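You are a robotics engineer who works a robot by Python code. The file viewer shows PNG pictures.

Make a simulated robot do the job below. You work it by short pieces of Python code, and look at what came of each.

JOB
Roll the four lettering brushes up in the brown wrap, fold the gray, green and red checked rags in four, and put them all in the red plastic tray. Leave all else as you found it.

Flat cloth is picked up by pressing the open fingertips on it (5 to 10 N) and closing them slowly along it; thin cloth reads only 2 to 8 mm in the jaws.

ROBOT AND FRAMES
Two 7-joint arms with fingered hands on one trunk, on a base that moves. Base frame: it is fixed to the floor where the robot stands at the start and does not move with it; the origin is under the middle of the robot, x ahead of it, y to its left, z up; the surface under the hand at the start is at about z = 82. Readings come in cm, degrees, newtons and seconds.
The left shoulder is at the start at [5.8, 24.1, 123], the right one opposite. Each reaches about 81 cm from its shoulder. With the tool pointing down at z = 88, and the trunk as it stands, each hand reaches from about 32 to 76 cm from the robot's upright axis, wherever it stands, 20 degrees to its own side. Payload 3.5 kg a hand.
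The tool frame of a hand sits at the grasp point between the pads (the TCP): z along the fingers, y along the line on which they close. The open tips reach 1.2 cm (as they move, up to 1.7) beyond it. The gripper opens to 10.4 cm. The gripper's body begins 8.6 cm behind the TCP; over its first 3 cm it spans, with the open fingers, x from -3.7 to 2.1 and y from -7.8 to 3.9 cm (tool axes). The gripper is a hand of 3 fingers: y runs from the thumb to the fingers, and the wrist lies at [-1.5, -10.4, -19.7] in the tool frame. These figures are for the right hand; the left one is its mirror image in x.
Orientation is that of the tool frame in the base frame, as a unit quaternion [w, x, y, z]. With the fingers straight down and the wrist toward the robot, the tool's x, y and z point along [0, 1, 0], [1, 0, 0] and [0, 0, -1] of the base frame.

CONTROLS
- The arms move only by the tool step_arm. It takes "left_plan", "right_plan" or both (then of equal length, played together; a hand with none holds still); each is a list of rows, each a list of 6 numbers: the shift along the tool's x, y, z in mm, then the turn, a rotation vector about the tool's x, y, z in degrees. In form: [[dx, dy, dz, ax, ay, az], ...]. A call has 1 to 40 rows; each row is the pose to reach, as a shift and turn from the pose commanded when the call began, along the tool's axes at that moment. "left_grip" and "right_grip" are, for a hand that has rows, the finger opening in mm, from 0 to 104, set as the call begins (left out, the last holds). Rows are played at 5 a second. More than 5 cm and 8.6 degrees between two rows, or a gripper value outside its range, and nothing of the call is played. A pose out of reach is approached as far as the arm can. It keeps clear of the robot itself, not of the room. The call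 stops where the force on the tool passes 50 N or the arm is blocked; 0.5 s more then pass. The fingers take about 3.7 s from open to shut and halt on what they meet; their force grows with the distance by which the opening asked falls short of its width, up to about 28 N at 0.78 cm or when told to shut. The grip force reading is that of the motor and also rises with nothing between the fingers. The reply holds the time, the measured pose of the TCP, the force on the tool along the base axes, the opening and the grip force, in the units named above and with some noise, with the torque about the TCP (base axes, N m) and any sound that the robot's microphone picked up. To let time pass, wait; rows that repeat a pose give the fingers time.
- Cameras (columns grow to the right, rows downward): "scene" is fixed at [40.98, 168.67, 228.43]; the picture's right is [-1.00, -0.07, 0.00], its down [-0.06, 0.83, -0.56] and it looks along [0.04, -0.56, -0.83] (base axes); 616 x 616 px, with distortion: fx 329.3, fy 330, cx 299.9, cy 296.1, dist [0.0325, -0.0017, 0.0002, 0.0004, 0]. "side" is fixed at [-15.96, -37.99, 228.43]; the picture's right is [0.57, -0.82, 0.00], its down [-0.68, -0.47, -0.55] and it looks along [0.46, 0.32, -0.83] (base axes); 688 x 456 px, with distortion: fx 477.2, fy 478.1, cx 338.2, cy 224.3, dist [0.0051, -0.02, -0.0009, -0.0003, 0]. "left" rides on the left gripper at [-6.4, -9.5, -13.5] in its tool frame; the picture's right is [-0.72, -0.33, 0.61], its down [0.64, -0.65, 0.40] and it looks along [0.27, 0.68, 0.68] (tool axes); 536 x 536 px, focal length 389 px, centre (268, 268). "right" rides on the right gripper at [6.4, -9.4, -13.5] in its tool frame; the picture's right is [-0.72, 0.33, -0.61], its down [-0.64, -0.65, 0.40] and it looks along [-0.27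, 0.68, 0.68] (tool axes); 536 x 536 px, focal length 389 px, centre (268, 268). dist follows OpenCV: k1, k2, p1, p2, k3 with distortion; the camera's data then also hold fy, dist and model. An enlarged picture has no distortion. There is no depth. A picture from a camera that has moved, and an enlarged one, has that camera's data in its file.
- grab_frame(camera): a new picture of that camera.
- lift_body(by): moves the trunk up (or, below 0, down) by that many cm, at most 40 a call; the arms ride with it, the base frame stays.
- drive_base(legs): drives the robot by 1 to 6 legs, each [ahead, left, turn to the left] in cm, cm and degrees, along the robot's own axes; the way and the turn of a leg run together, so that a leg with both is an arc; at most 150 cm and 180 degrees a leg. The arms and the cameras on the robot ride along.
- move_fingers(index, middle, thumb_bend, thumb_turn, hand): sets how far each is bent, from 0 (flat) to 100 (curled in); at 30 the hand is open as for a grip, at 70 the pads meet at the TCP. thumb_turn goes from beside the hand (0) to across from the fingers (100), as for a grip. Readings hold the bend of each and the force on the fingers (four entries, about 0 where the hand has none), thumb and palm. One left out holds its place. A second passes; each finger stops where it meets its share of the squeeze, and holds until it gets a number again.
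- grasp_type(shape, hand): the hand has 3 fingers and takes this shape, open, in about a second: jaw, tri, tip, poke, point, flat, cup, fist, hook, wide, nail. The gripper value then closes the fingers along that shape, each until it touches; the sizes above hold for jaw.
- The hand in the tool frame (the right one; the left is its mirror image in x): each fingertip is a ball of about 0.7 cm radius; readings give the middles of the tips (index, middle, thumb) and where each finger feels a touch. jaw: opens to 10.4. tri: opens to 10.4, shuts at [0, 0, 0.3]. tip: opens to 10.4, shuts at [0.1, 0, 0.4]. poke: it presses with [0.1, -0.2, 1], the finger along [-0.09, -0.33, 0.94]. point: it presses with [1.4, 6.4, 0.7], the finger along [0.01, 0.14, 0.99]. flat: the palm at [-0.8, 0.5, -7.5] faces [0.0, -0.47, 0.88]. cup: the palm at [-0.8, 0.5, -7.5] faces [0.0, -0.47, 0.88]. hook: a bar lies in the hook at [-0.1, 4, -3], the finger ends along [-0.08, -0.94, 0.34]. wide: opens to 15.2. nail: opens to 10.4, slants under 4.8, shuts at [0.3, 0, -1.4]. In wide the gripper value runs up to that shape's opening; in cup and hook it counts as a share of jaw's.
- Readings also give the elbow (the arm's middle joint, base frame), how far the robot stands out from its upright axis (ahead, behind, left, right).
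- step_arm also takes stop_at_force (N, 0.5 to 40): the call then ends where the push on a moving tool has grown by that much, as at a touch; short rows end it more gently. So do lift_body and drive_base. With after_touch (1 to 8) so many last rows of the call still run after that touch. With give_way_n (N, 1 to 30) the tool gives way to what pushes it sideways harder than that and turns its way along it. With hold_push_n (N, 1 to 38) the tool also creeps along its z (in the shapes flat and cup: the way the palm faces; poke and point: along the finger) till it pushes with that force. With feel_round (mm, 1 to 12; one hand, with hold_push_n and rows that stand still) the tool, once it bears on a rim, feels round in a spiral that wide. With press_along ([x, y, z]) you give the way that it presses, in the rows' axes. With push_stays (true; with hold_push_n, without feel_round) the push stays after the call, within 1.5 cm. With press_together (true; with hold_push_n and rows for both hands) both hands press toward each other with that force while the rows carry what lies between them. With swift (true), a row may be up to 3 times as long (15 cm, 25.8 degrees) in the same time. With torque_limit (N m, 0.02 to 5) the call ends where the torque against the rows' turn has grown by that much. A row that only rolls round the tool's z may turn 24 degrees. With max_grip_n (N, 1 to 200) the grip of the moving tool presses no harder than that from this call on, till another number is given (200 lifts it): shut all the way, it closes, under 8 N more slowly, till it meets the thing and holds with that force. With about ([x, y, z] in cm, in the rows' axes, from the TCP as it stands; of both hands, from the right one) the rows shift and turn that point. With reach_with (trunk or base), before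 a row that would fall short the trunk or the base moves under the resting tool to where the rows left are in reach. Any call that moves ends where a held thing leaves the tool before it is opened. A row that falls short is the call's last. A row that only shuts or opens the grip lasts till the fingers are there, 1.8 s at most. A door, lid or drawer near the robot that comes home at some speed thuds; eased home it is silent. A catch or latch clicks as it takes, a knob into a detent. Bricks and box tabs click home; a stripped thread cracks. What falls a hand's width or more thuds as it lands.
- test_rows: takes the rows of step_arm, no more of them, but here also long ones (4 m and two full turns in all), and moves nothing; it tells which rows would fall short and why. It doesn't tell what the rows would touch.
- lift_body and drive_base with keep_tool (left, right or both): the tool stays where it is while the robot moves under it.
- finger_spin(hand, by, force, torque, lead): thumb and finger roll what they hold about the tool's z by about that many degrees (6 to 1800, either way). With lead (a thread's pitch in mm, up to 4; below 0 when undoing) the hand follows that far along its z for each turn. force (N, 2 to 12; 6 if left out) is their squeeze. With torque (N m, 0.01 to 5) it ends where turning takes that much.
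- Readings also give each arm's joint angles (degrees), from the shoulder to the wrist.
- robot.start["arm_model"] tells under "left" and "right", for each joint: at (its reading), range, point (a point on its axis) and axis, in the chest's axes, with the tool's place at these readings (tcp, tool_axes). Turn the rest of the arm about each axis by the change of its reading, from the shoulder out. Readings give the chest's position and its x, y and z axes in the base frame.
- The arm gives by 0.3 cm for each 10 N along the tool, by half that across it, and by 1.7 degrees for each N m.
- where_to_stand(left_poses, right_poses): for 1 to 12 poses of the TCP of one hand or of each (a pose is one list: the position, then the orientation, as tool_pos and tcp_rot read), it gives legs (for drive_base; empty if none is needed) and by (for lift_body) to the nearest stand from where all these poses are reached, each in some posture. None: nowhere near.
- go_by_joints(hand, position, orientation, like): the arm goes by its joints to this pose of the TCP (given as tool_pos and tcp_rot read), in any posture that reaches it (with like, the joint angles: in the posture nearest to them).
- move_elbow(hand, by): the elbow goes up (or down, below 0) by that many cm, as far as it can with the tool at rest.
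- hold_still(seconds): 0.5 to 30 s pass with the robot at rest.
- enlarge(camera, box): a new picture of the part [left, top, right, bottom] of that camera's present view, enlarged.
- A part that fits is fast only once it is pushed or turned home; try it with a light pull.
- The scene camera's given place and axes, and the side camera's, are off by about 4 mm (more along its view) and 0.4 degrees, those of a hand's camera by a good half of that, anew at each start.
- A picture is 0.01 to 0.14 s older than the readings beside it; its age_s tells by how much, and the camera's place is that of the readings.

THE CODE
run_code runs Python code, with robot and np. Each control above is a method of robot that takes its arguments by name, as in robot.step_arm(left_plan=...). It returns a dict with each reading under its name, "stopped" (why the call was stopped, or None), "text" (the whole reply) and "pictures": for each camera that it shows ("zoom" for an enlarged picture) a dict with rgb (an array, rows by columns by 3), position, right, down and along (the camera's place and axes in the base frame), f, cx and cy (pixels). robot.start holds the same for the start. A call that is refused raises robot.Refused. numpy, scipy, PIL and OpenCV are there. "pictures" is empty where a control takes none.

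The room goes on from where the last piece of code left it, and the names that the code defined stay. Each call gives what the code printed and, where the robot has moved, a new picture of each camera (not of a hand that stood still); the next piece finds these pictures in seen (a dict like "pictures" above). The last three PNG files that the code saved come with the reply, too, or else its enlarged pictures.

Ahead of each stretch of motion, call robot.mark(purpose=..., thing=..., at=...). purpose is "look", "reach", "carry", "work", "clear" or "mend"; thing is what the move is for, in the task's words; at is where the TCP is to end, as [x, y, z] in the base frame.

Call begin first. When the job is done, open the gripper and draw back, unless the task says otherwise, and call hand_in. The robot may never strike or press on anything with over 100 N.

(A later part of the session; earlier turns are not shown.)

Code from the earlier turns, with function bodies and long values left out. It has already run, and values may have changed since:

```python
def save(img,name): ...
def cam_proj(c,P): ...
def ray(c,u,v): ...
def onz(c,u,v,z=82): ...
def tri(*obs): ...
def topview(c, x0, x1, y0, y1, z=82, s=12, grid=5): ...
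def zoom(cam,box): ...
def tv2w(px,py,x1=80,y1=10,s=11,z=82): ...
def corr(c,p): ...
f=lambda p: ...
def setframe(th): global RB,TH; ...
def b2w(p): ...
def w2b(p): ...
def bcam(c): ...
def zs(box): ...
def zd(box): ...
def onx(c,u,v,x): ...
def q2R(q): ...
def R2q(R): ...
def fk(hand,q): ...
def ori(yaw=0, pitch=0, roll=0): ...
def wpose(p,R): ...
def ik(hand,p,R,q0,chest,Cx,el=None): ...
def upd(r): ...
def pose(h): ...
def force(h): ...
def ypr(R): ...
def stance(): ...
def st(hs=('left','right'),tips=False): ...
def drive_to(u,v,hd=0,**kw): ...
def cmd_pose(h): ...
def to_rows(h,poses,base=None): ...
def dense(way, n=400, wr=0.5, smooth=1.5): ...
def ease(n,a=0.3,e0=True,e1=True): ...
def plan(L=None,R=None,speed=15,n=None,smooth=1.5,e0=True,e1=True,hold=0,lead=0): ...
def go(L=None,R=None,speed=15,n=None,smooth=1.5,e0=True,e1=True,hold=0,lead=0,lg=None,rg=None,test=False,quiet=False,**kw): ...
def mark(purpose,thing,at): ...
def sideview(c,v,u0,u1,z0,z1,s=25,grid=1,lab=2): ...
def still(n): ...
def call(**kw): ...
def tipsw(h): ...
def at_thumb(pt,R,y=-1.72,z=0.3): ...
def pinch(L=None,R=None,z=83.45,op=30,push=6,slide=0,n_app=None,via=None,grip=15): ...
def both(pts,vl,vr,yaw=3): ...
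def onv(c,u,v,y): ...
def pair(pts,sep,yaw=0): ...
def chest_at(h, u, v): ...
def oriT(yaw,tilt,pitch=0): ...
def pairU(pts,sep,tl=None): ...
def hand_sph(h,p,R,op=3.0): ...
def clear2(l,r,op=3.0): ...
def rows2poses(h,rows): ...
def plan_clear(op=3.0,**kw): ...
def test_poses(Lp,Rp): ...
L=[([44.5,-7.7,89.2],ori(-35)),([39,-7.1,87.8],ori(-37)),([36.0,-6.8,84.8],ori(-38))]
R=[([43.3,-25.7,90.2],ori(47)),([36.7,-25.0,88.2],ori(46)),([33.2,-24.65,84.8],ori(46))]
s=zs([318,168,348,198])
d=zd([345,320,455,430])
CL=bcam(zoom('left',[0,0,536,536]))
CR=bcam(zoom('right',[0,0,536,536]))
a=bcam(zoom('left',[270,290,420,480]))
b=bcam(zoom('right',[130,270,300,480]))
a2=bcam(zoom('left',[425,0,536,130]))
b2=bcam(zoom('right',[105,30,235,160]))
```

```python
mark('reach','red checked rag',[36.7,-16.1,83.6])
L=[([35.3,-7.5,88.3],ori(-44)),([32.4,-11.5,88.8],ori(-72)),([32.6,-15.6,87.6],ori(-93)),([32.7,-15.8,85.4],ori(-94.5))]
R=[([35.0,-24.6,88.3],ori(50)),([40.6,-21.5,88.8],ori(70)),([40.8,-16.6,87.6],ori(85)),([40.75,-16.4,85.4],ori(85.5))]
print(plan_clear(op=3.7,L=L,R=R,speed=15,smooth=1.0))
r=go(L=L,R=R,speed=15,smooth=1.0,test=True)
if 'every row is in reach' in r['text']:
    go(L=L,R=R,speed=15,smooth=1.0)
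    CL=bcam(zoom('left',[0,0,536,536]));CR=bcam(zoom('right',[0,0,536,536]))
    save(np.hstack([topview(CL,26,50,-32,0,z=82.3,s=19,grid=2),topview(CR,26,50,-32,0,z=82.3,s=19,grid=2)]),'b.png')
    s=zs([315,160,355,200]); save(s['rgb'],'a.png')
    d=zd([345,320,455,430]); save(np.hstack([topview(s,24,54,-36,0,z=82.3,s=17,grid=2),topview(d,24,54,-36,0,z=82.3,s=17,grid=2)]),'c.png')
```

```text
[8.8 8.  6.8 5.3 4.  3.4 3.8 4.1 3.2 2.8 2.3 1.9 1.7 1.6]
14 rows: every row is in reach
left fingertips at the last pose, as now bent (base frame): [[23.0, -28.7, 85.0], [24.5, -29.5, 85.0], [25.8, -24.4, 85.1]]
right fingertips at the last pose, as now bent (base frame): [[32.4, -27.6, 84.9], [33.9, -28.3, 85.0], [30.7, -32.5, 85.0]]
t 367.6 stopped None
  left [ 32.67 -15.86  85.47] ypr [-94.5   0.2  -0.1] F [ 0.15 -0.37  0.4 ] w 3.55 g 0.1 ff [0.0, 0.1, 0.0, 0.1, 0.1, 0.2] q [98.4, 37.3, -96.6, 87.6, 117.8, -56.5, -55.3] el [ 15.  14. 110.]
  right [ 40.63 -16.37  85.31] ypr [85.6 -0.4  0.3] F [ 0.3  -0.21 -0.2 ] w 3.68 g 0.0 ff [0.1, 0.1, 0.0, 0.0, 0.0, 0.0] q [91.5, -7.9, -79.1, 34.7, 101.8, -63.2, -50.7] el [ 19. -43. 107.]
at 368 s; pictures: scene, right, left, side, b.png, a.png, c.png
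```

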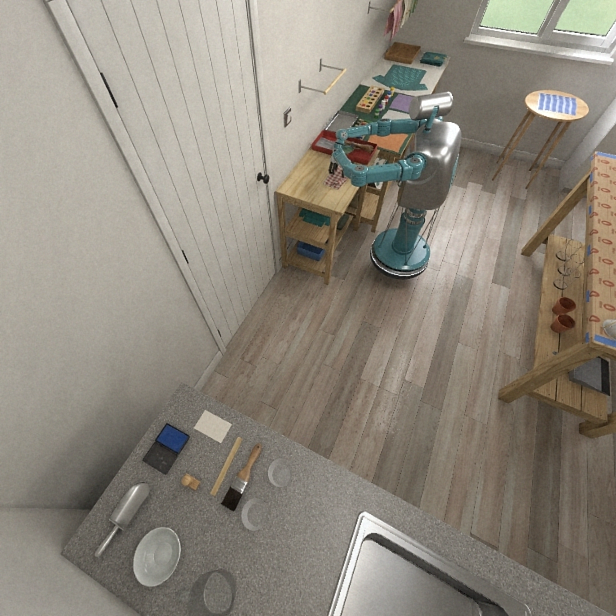

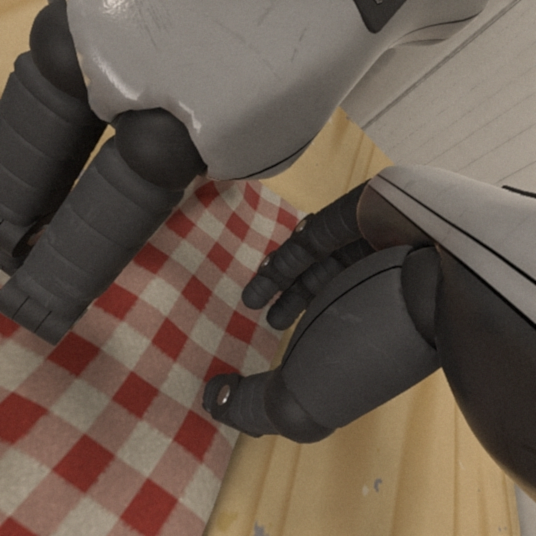

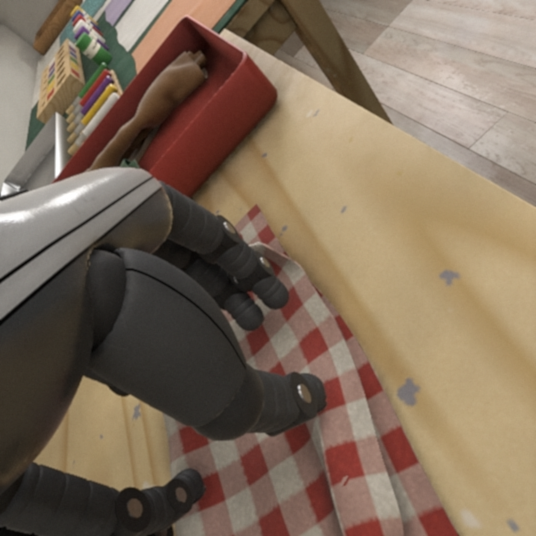

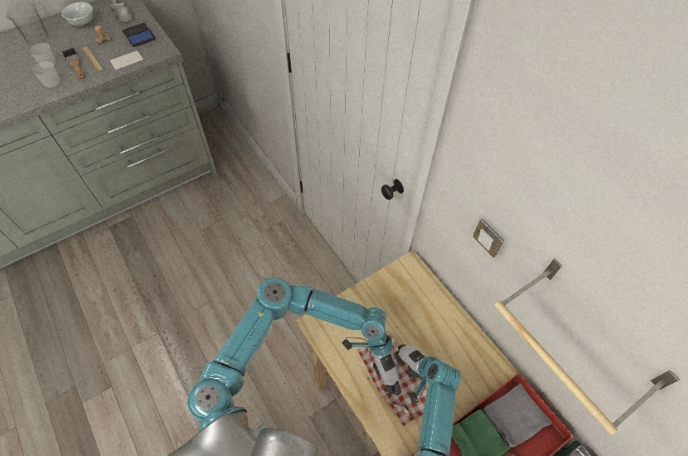

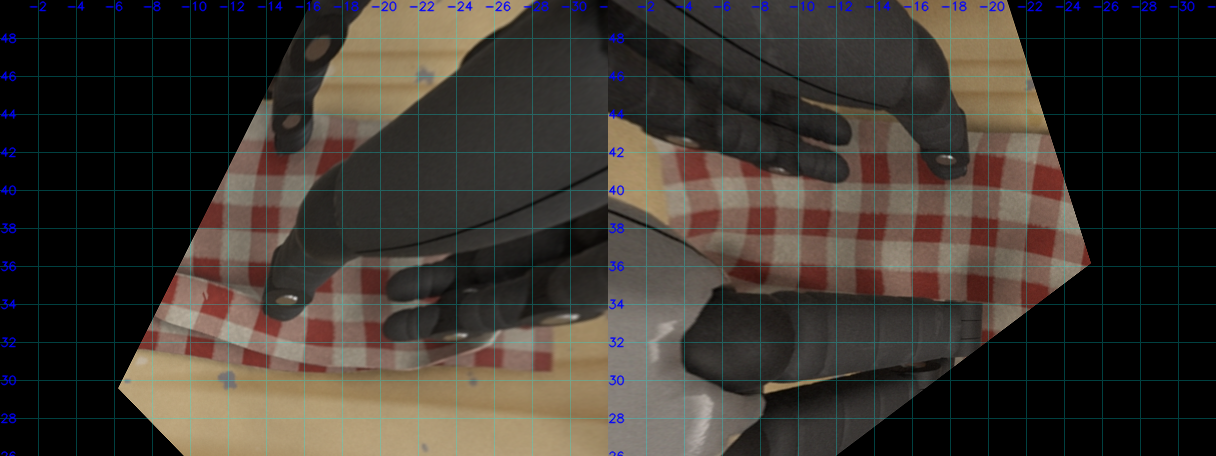

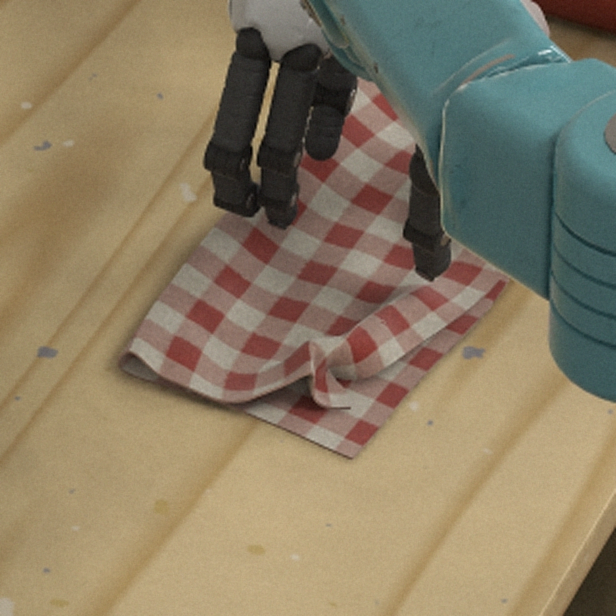

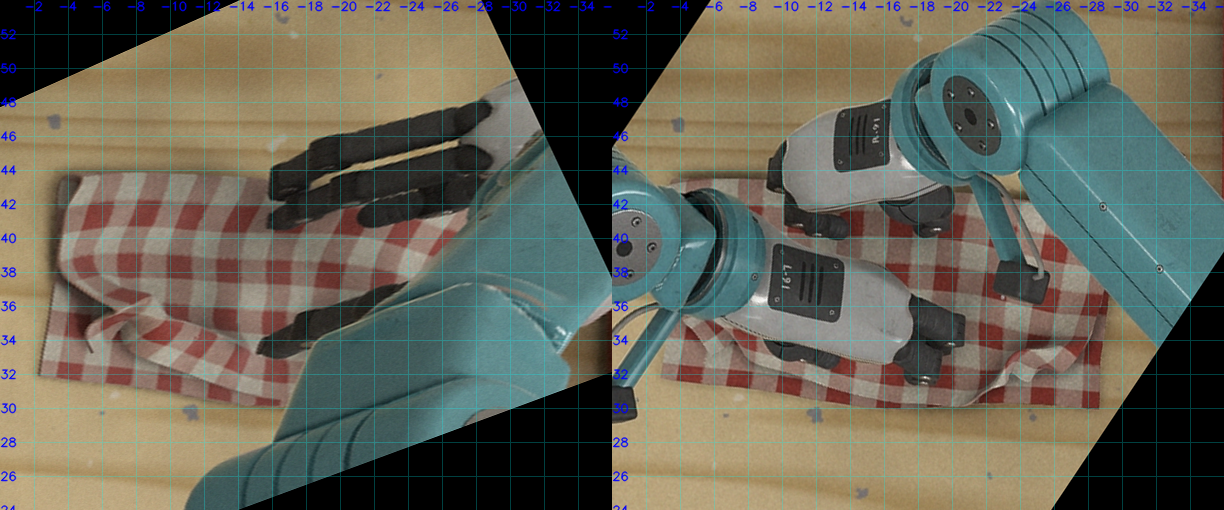

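```python
go(L=[([32.55,-15.85,83.75],ori(-94.5))],R=[([40.75,-16.4,83.75],ori(85.5))],n=3,lg=39,rg=39,quiet=True)
pinch(L=1,R=1,push=6.5)
mark('work','red checked rag',[36.7,-16.1,98.5])
pl,Rl=pose('left');pr,Rr=pose('right')
go(L=[([pl[0],pl[1],88.5],Rl)],R=[([pr[0],pr[1],88.5],Rr)],speed=7)
s=zs([315,160,355,200]); save(s['rgb'],'a.png')
a=bcam(zoom('left',[200,170,536,536]));b=bcam(zoom('right',[0,170,336,536]))
save(np.hstack([a['rgb'],b['rgb']]),'b.png')
d=zd([355,335,440,420]); save(d['rgb'],'c.png')
```

```text
pressed [('left', array([ 32.56, -15.88,  83.32]), array([0.69, 0.16, 7.3 ])), ('right', array([ 40.79, -16.39,  83.3 ]), array([-0.14, -1.02,  8.8 ]))]
t 374.3 stopped None
  left [ 32.62 -15.9   83.5 ] ypr [-94.4   0.2   0.1] F [ 0.89 -0.08  7.1 ] w 0.0 g 15.4 ff [0.0, 0.0, 0.0, 0.0, 0.0, 0.0] q [95.9, 37.0, -96.6, 86.9, 116.3, -54.9, -56.3] el [ 15.  14. 108.]
    tips [[-0.91, 0.11, 0.42], [0.97, 0.15, 0.4], [0.22, -1.21, 0.39]] bend [70.0, 71.0, 70.0, 100.0]
  right [ 40.69 -16.26  83.34] ypr [85.5  0.4 -0.1] F [-0.92  1.25  6.5 ] w 0.0 g 15.2 ff [0.0, 0.0, 0.0, 0.0, 0.0, 0.0] q [89.1, -8.6, -78.3, 32.9, 100.9, -61.4, -53.3] el [ 19. -43. 105.]
    tips [[0.3, 0.3, 0.42], [-0.96, 0.13, 0.2], [-0.06, -1.15, 0.22]] bend [71.0, 72.0, 67.0, 100.0]
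t 375.6 stopped None
  left [ 32.61 -15.85  88.12] ypr [-94.5   0.2  -0.1] F [ 1.57 -0.99 -0.8 ] w 0.0 g 15.1 ff [0.1, 0.0, 0.0, 0.1, 0.1, 0.0] q [100.1, 38.0, -94.1, 88.9, 117.6, -59.4, -52.8] el [ 15.  14. 110.]
  right [ 40.81 -16.45  88.15] ypr [85.5  0.1 -0.1] F [-1.11  0.1   0.  ] w 0.0 g 15.4 ff [0.0, 0.0, 0.0, 0.1, 0.0, 0.0] q [94.9, -6.0, -81.0, 38.1, 104.7, -63.5, -48.2] el [ 19. -44. 108.]
at 376 s; pictures: scene, right, left, side, a.png, b.png, c.png
```

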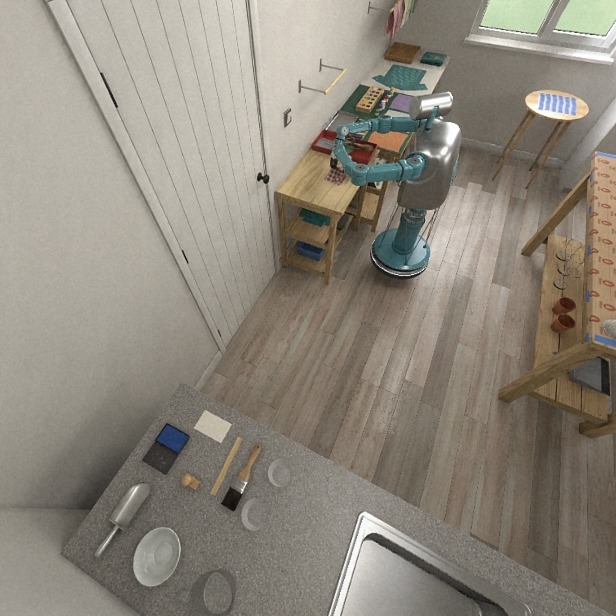

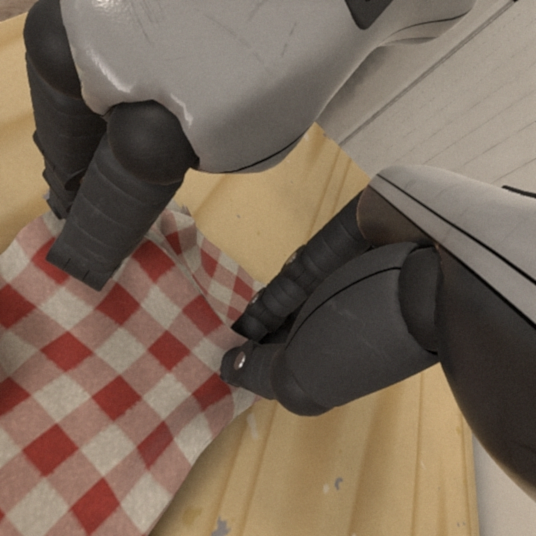

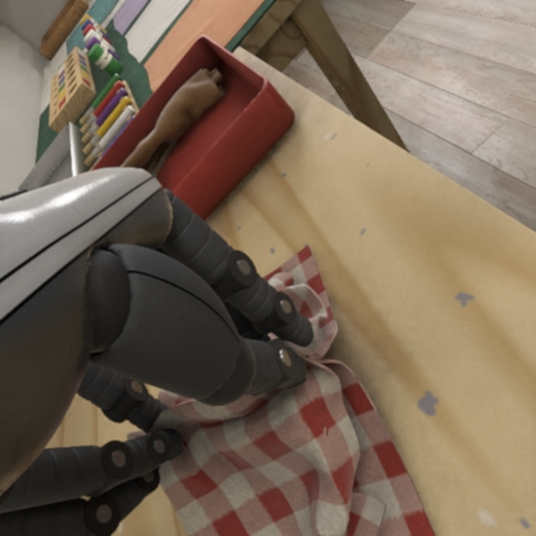

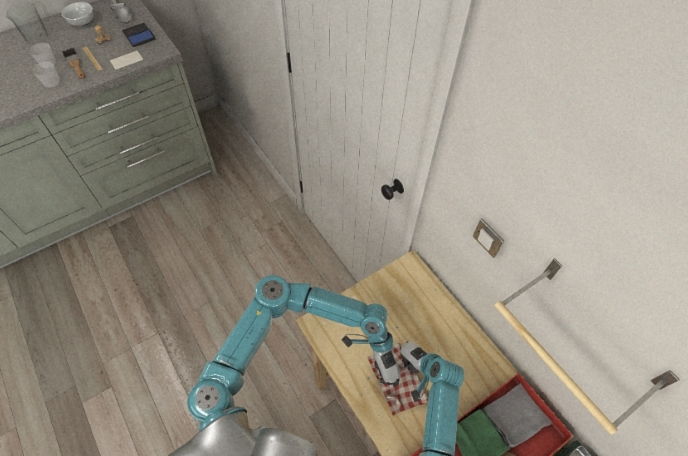

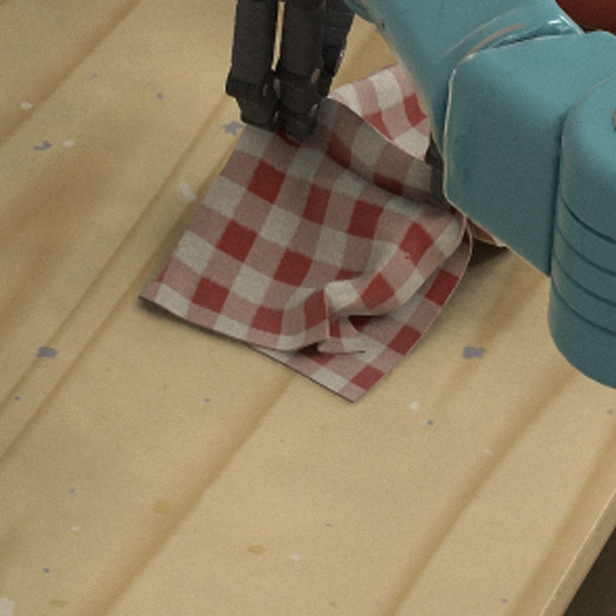

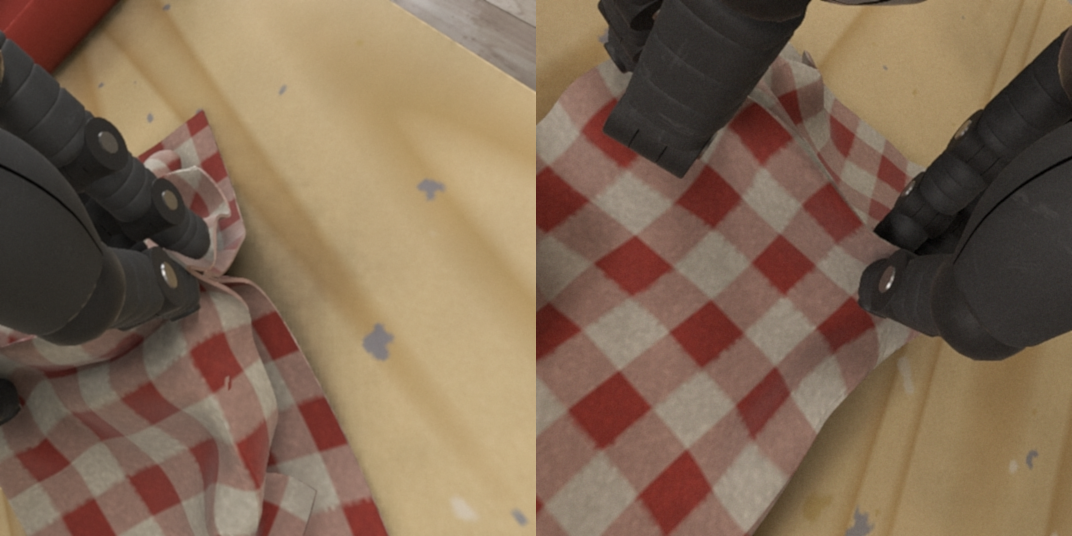

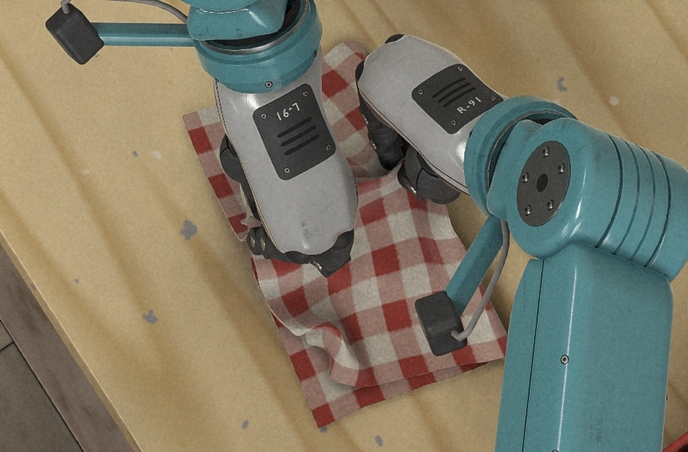

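```python
go(L=[([32.7,-16.0,98.6],ori(-92))],R=[([40.8,-16.3,98.6],ori(88))],speed=9)
s=zs([315,150,355,190]); save(s['rgb'],'a.png')
a=bcam(zoom('left',[200,236,500,536]));b=bcam(zoom('right',[0,200,300,500]))
save(np.hstack([a['rgb'],b['rgb']]),'b.png')
d=zd([360,335,435,410]); save(d['rgb'],'c.png')
```

```text
t 377.8 stopped None
  left [ 32.67 -16.11  98.57] ypr [-91.9  -0.3   0.2] F [ 0.7  -0.69 -0.5 ] w 0.0 g 14.8 ff [0.1, 0.0, 0.0, 0.0, 0.1, 0.0] q [110.9, 37.8, -90.4, 89.2, 121.6, -67.5, -44.3] el [ 15.  14. 115.]
  right [ 40.8  -16.23  98.59] ypr [87.8  0.3 -0.2] F [-0.32 -0.02 -0.2 ] w 0.0 g 15.2 ff [0.0, 0.1, 0.0, 0.0, 0.0, 0.0] q [106.6, -9.4, -80.1, 30.9, 112.2, -73.2, -49.5] el [ 19. -42. 114.]
at 378 s; pictures: scene, right, left, side, a.png, b.png, c.png
```

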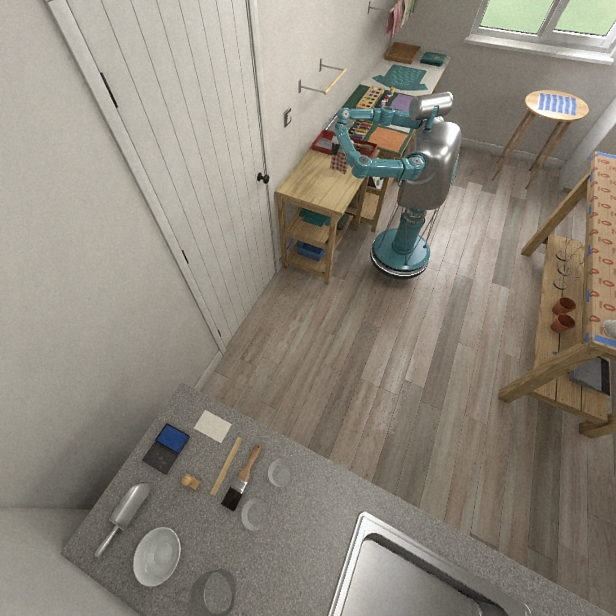

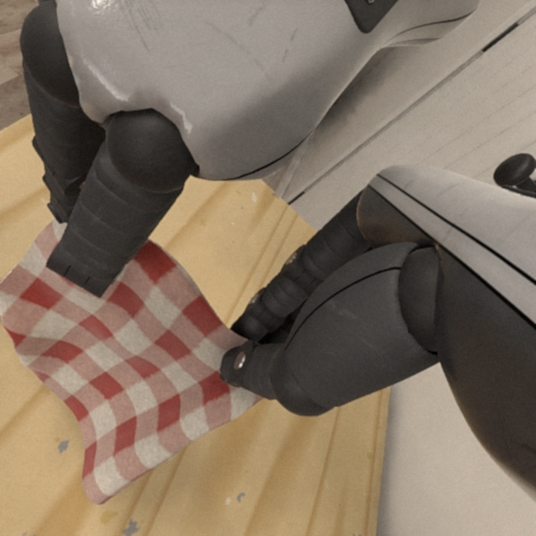

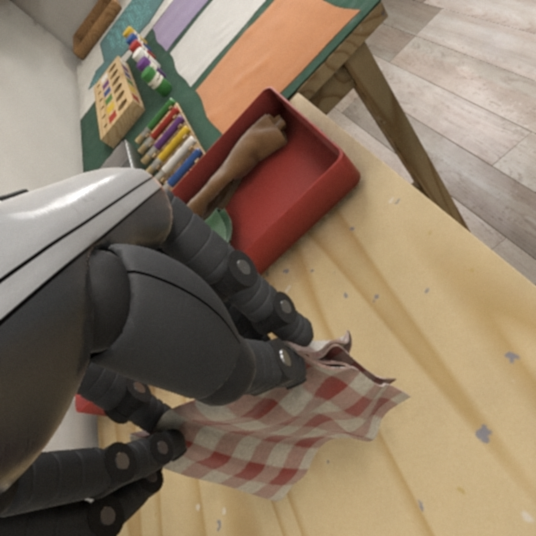

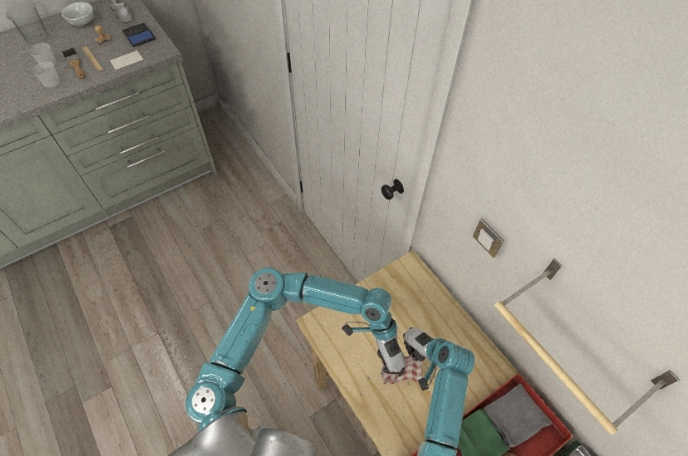

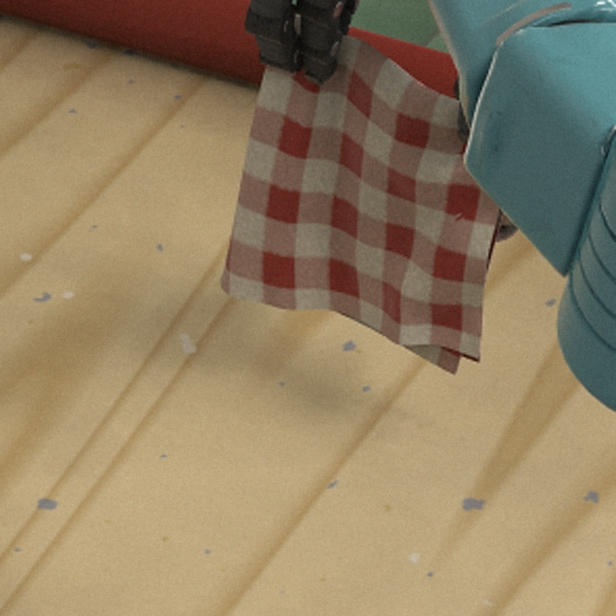

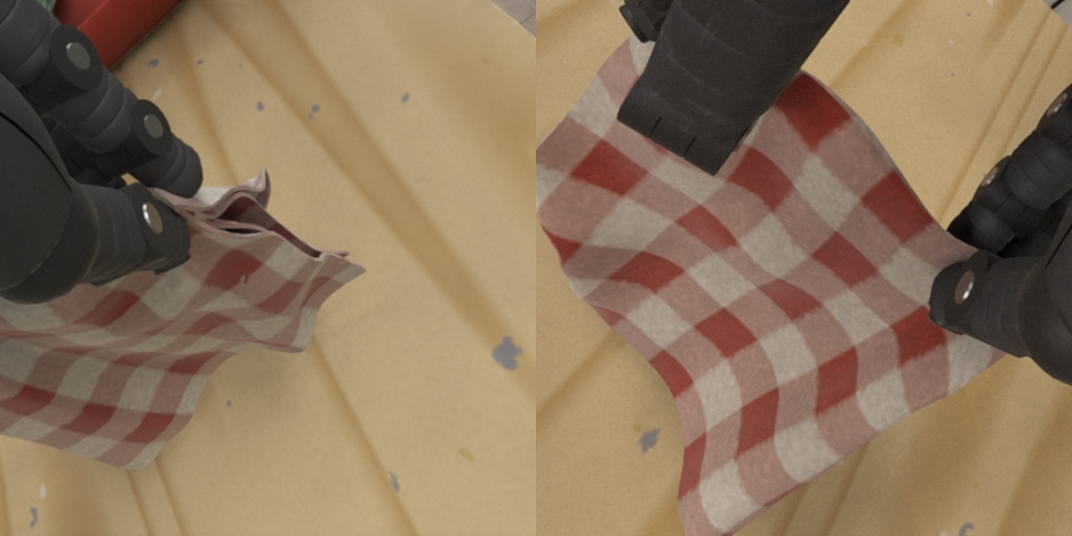

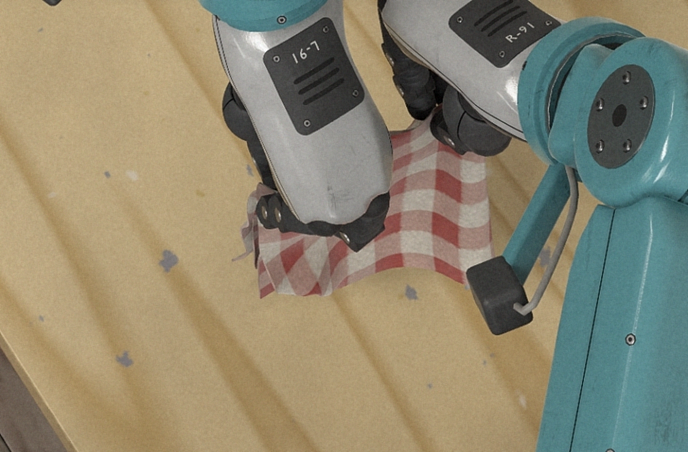

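```python
mark('carry','red checked rag',[31.4,-48,85.3])
P=[(29.0,-26,98.4),(27.5,-33,97.2),(27.4,-38.5,94.5),(27.4,-42.5,91.4),(27.4,-45.8,88.0),(27.4,-48.0,85.6)]
L=[([u,v,z],ori(-90.5)) for u,v,z in P]; R=[([u+8.1,v,z],ori(89.5)) for u,v,z in P]
print(plan_clear(op=0,L=L,R=R,speed=11))
r=go(L=L,R=R,speed=11,test=True)
if 'every row is in reach' in r['text']:
    go(L=L,R=R,speed=11)
    s=zs([325,135,385,180]); save(s['rgb'],'a.png')
    a=bcam(zoom('left',[136,136,536,536]));b=bcam(zoom('right',[0,136,400,536]))
    save(np.clip(np.hstack([a['rgb'],b['rgb']])*1.3,0,255).astype(np.uint8),'b.png')
    d=zd([400,376,500,456]); save(d['rgb'],'c.png')
```

```text
[1.7 1.7 1.7 1.7 1.7 1.7 1.6 1.6 1.6 1.6 1.7 1.7 1.7 1.7 1.7 1.7 1.7 1.7 1.7 1.7 1.7 1.7 1.7]
23 rows: every row is in reach
left fingertips at the last pose, as now bent (base frame): [[7.0, -54.2, 85.2], [8.8, -55.2, 85.0], [8.5, -53.7, 85.1]]
right fingertips at the last pose, as now bent (base frame): [[15.3, -57.4, 85.3], [16.5, -58.0, 85.4], [15.2, -58.8, 85.4]]
t 383.3 stopped None
  left [ 27.3  -47.86  85.49] ypr [-90.5  -0.1  -0. ] F [ 2.32 -0.7   0.5 ] w 0.0 g 14.9 ff [0.1, 0.0, 0.0, 0.0, 0.0, 0.0] q [94.8, -13.0, -92.8, 60.1, 97.7, -50.5, -22.3] el [ 18. -12. 108.]
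  right [ 35.54 -48.12  85.68] ypr [89.7 -0.2  0.3] F [-2.02  0.49  0.2 ] w 0.0 g 15.3 ff [0.1, 0.0, 0.1, 0.0, 0.1, 0.0] q [89.1, 47.5, -80.9, 79.4, 114.6, -70.0, -64.8] el [ 12. -71. 107.]
at 383 s; pictures: scene, right, left, side, a.png, b.png, c.png
```

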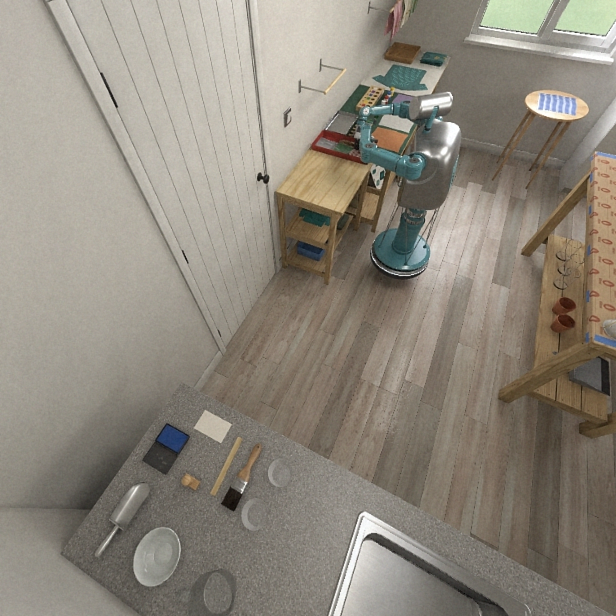

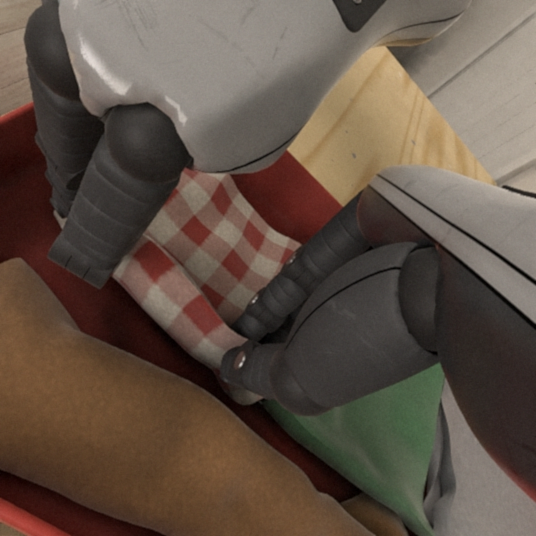

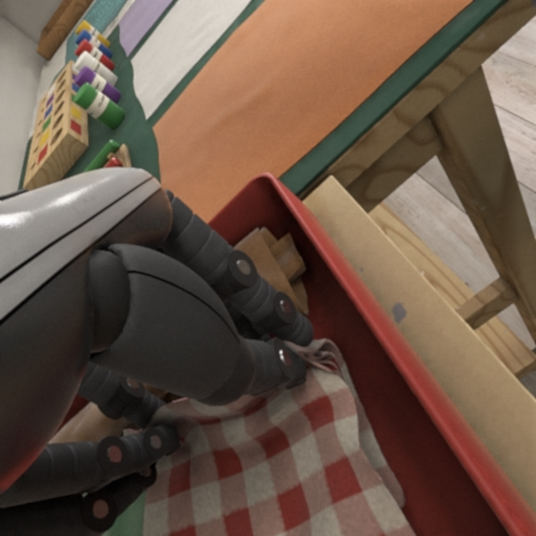

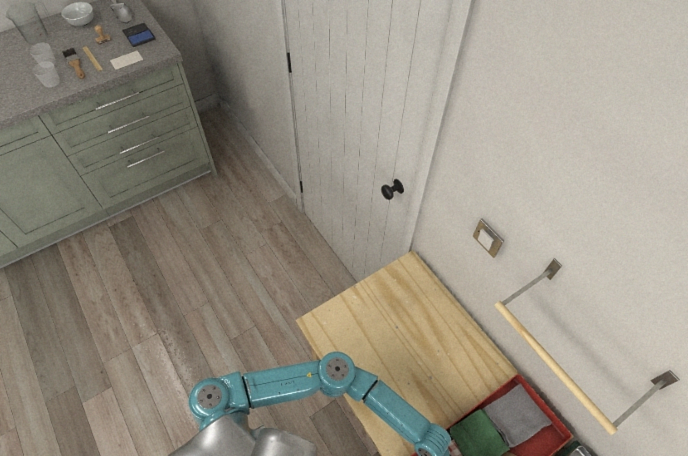

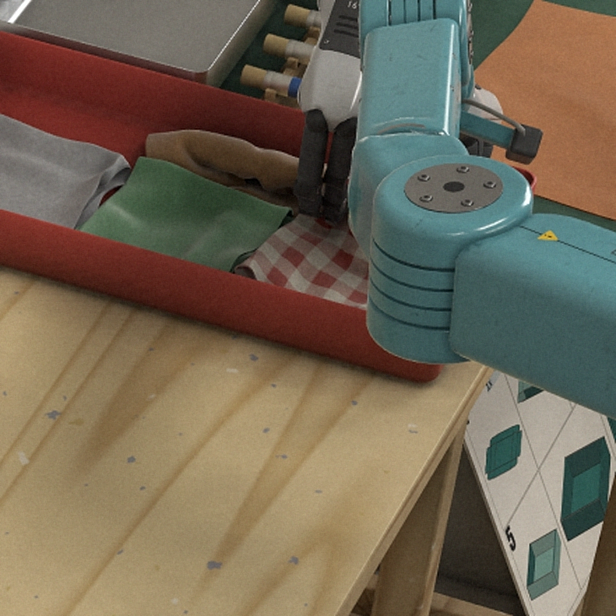

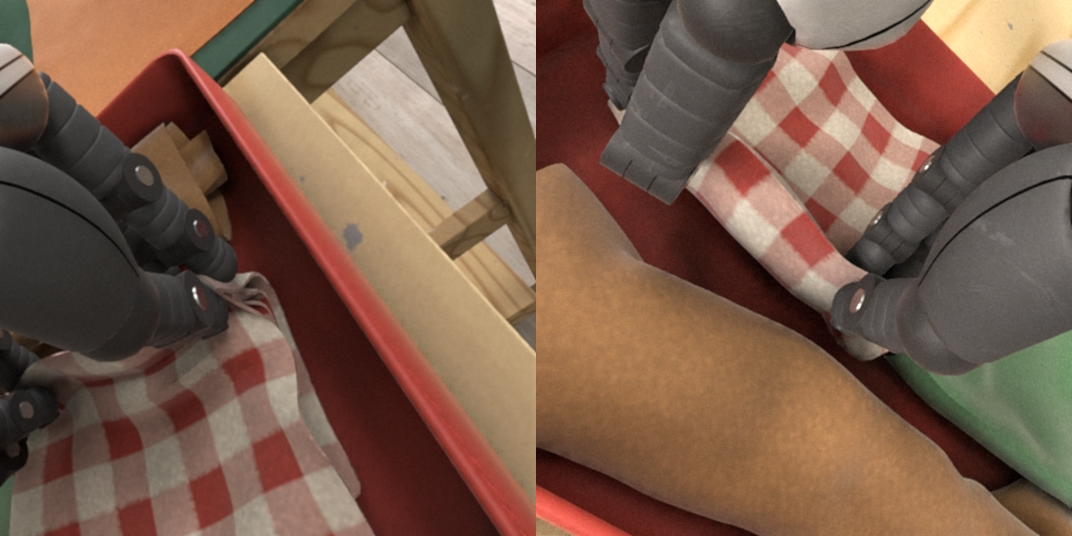

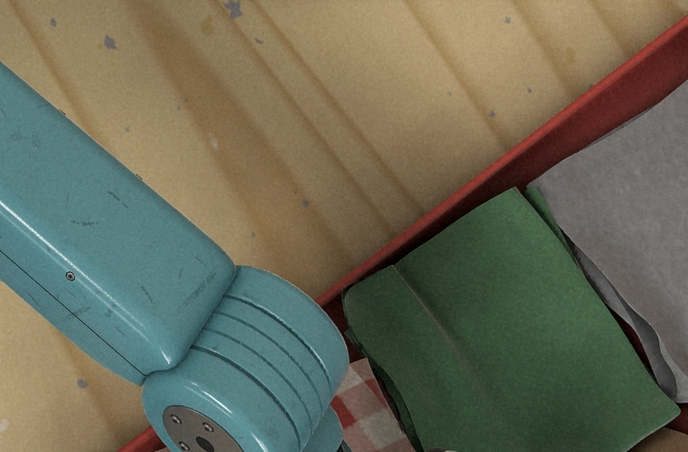

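```python
mark('clear','red checked rag',[31.4,-48.6,89])
pl,Rl=pose('left'); pr,Rr=pose('right')
go(L=[(pl+[0.1,-0.3,-0.5],Rl)],R=[(pr+[-0.15,-0.3,-0.7],Rr)],n=4,lg=19,rg=19,hold=1,quiet=True)
go(L=[(pl+[0.1,-0.8,0.3],Rl),(pl+[0.1,-0.8,3.5],Rl)],R=[(pr+[-0.15,-0.8,0.1],Rr),(pr+[0,-0.8,3.3],Rr)],speed=7,smooth=0.5)
s=zs([325,135,385,180]); save(s['rgb'],'a.png')
a=bcam(zoom('left',[136,136,536,536]));b=bcam(zoom('right',[0,136,400,536]))
save(np.clip(np.hstack([a['rgb'],b['rgb']])*1.3,0,255).astype(np.uint8),'b.png')
```

```text
t 386.0 stopped None
  left [ 27.41 -48.68  88.96] ypr [-90.5  -0.    0. ] F [ 0.63 -0.5  -0.2 ] w 2.08 g 0.0 ff [0.0, 0.1, 0.0, 0.1, 0.0, 0.0] q [97.7, -14.5, -89.6, 58.6, 98.6, -54.1, -21.6] el [ 18. -12. 109.]
  right [ 35.56 -48.99  88.98] ypr [89.7 -0.2  0.2] F [-0.04  0.09 -0.5 ] w 1.86 g 0.1 ff [0.0, 0.0, 0.0, 0.1, 0.0, 0.0] q [91.7, 48.7, -78.8, 79.9, 115.2, -74.1, -63.2] el [ 12. -71. 108.]
at 386 s; pictures: scene, right, left, side, a.png, b.png
```

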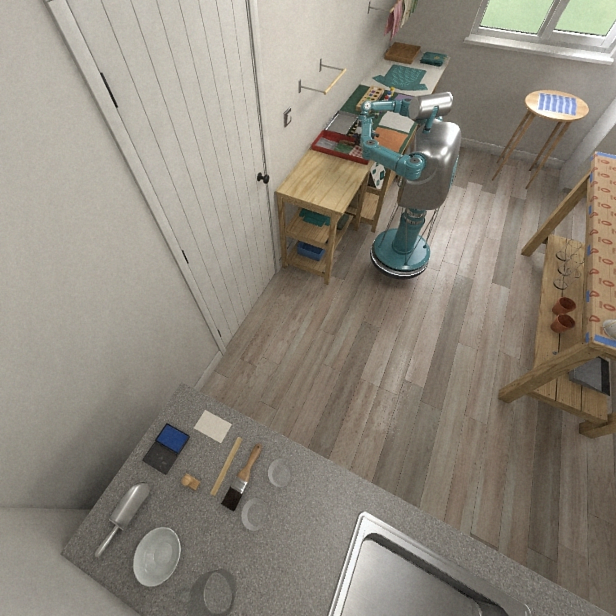

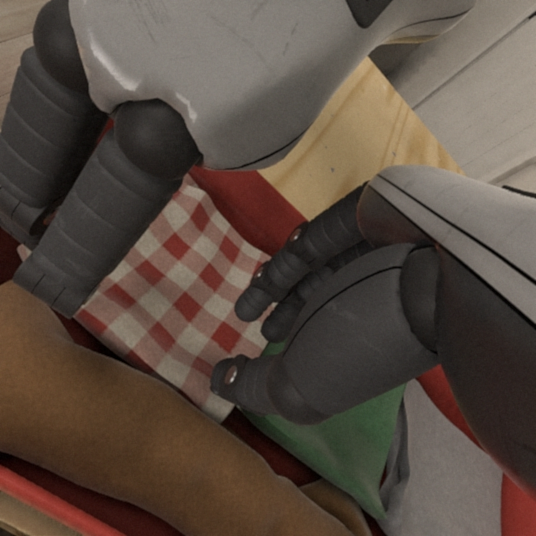

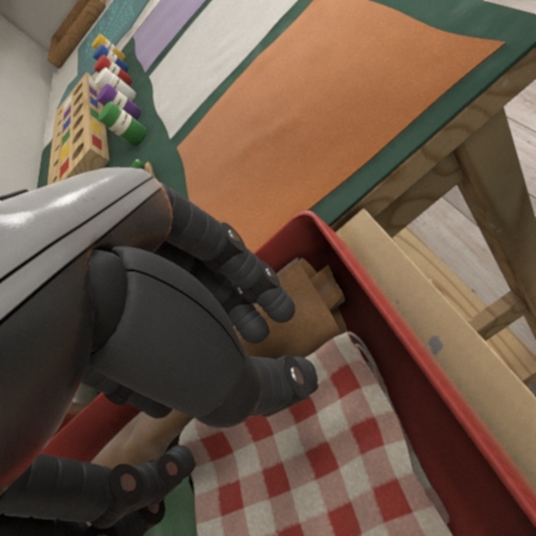

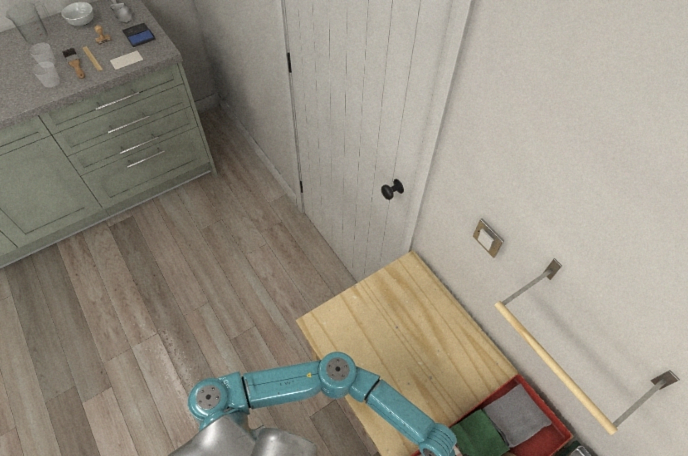

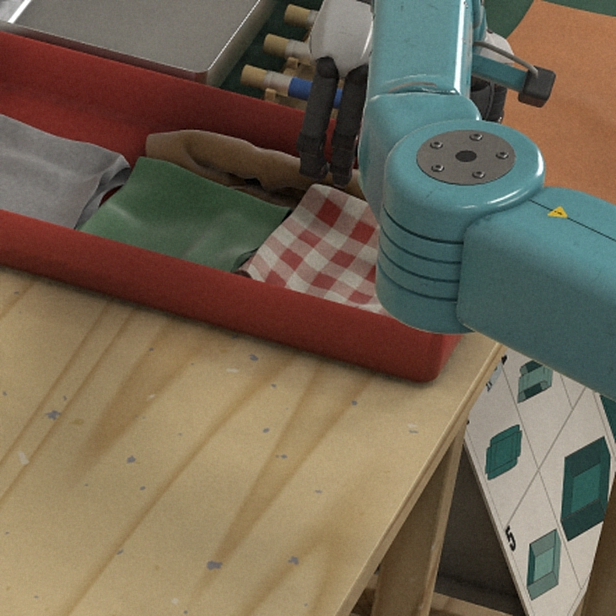

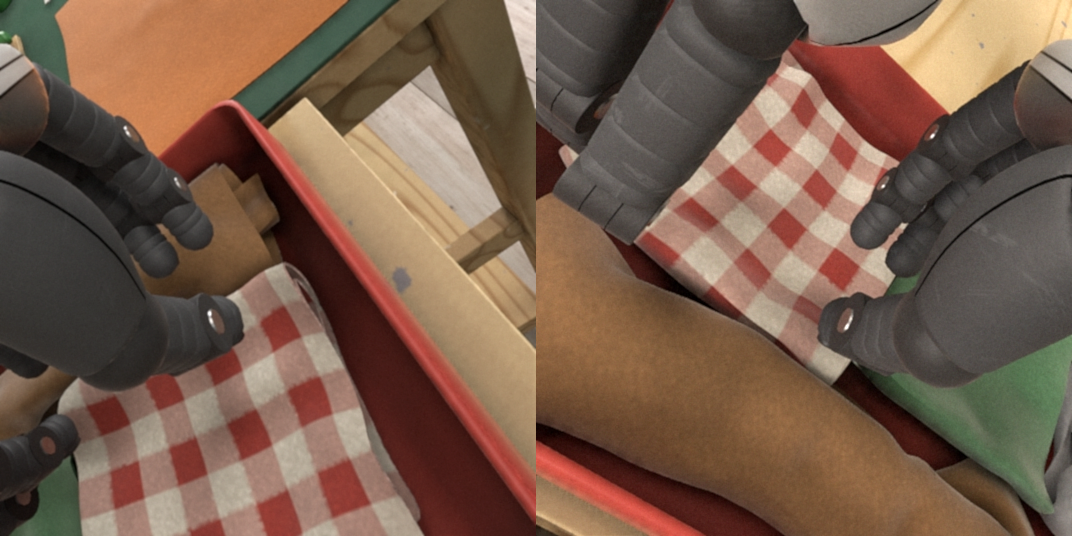

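```python
mark('clear','red plastic tray',[27,-38,104])
L=[([27.2,-47,94],ori(-88)),([26,-36,101],ori(-68)),([27,-24,104],ori(-45))]
R=[([35.6,-49.5,94],ori(87)),([33,-53,101],ori(60)),([27,-54,104],ori(25))]
print(plan_clear(op=7,L=L,R=R,speed=16))
r=go(L=L,R=R,speed=16,test=True)
if 'every row is in reach' in r['text']:
    go(L=L,R=R,speed=16,lg=70,rg=70)
    s=zs([308,122,382,180]); save(s['rgb'],'a.png')
    CL=bcam(zoom('left',[0,0,536,536]));CR=bcam(zoom('right',[0,0,536,536]))
    save(np.hstack([topview(CL,20,70,-60,-32,z=83.3,s=16,grid=5),topview(CR,20,70,-60,-32,z=83.3,s=16,grid=5)]),'b.png')
    d=zd([410,356,580,456]); save(d['rgb'],'c.png')
```

```text
[ 1.7  1.8  2.   2.4  2.6  3.4  4.4  5.7  7.4  9.4 11.9 14.7 17.1 19.  20.4 21.2]
16 rows: every row is in reach
left fingertips at the last pose, as now bent (base frame): [[16.4, -34.0, 103.7], [18.0, -33.4, 103.7], [15.6, -30.7, 103.8]]
right fingertips at the last pose, as now bent (base frame): [[7.0, -59.3, 103.6], [7.1, -61.0, 103.6], [3.5, -60.2, 103.7]]
t 389.6 stopped None
  left [ 27.   -24.02 104.16] ypr [-45.3  -0.    0. ] F [ 0.18 -0.47 -0.3 ] w 6.78 g 0.1 ff [0.0, 0.1, 0.0, 0.0, 0.0, 0.1] q [125.5, 32.6, -91.8, 115.3, 88.2, -62.7, 43.1] el [ 15.  12. 122.]
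  right [ 27.03 -53.99 104.11] ypr [24.9  0.2 -0.2] F [ 0.54  0.54 -0.3 ] w 6.94 g 0.1 ff [0.0, 0.0, 0.0, 0.1, 0.0, 0.2] q [114.8, 75.4, -77.9, 124.2, 90.3, -74.8, 26.7] el [ -0. -79. 114.]
at 390 s; pictures: scene, right, left, side, a.png, b.png, c.png
```

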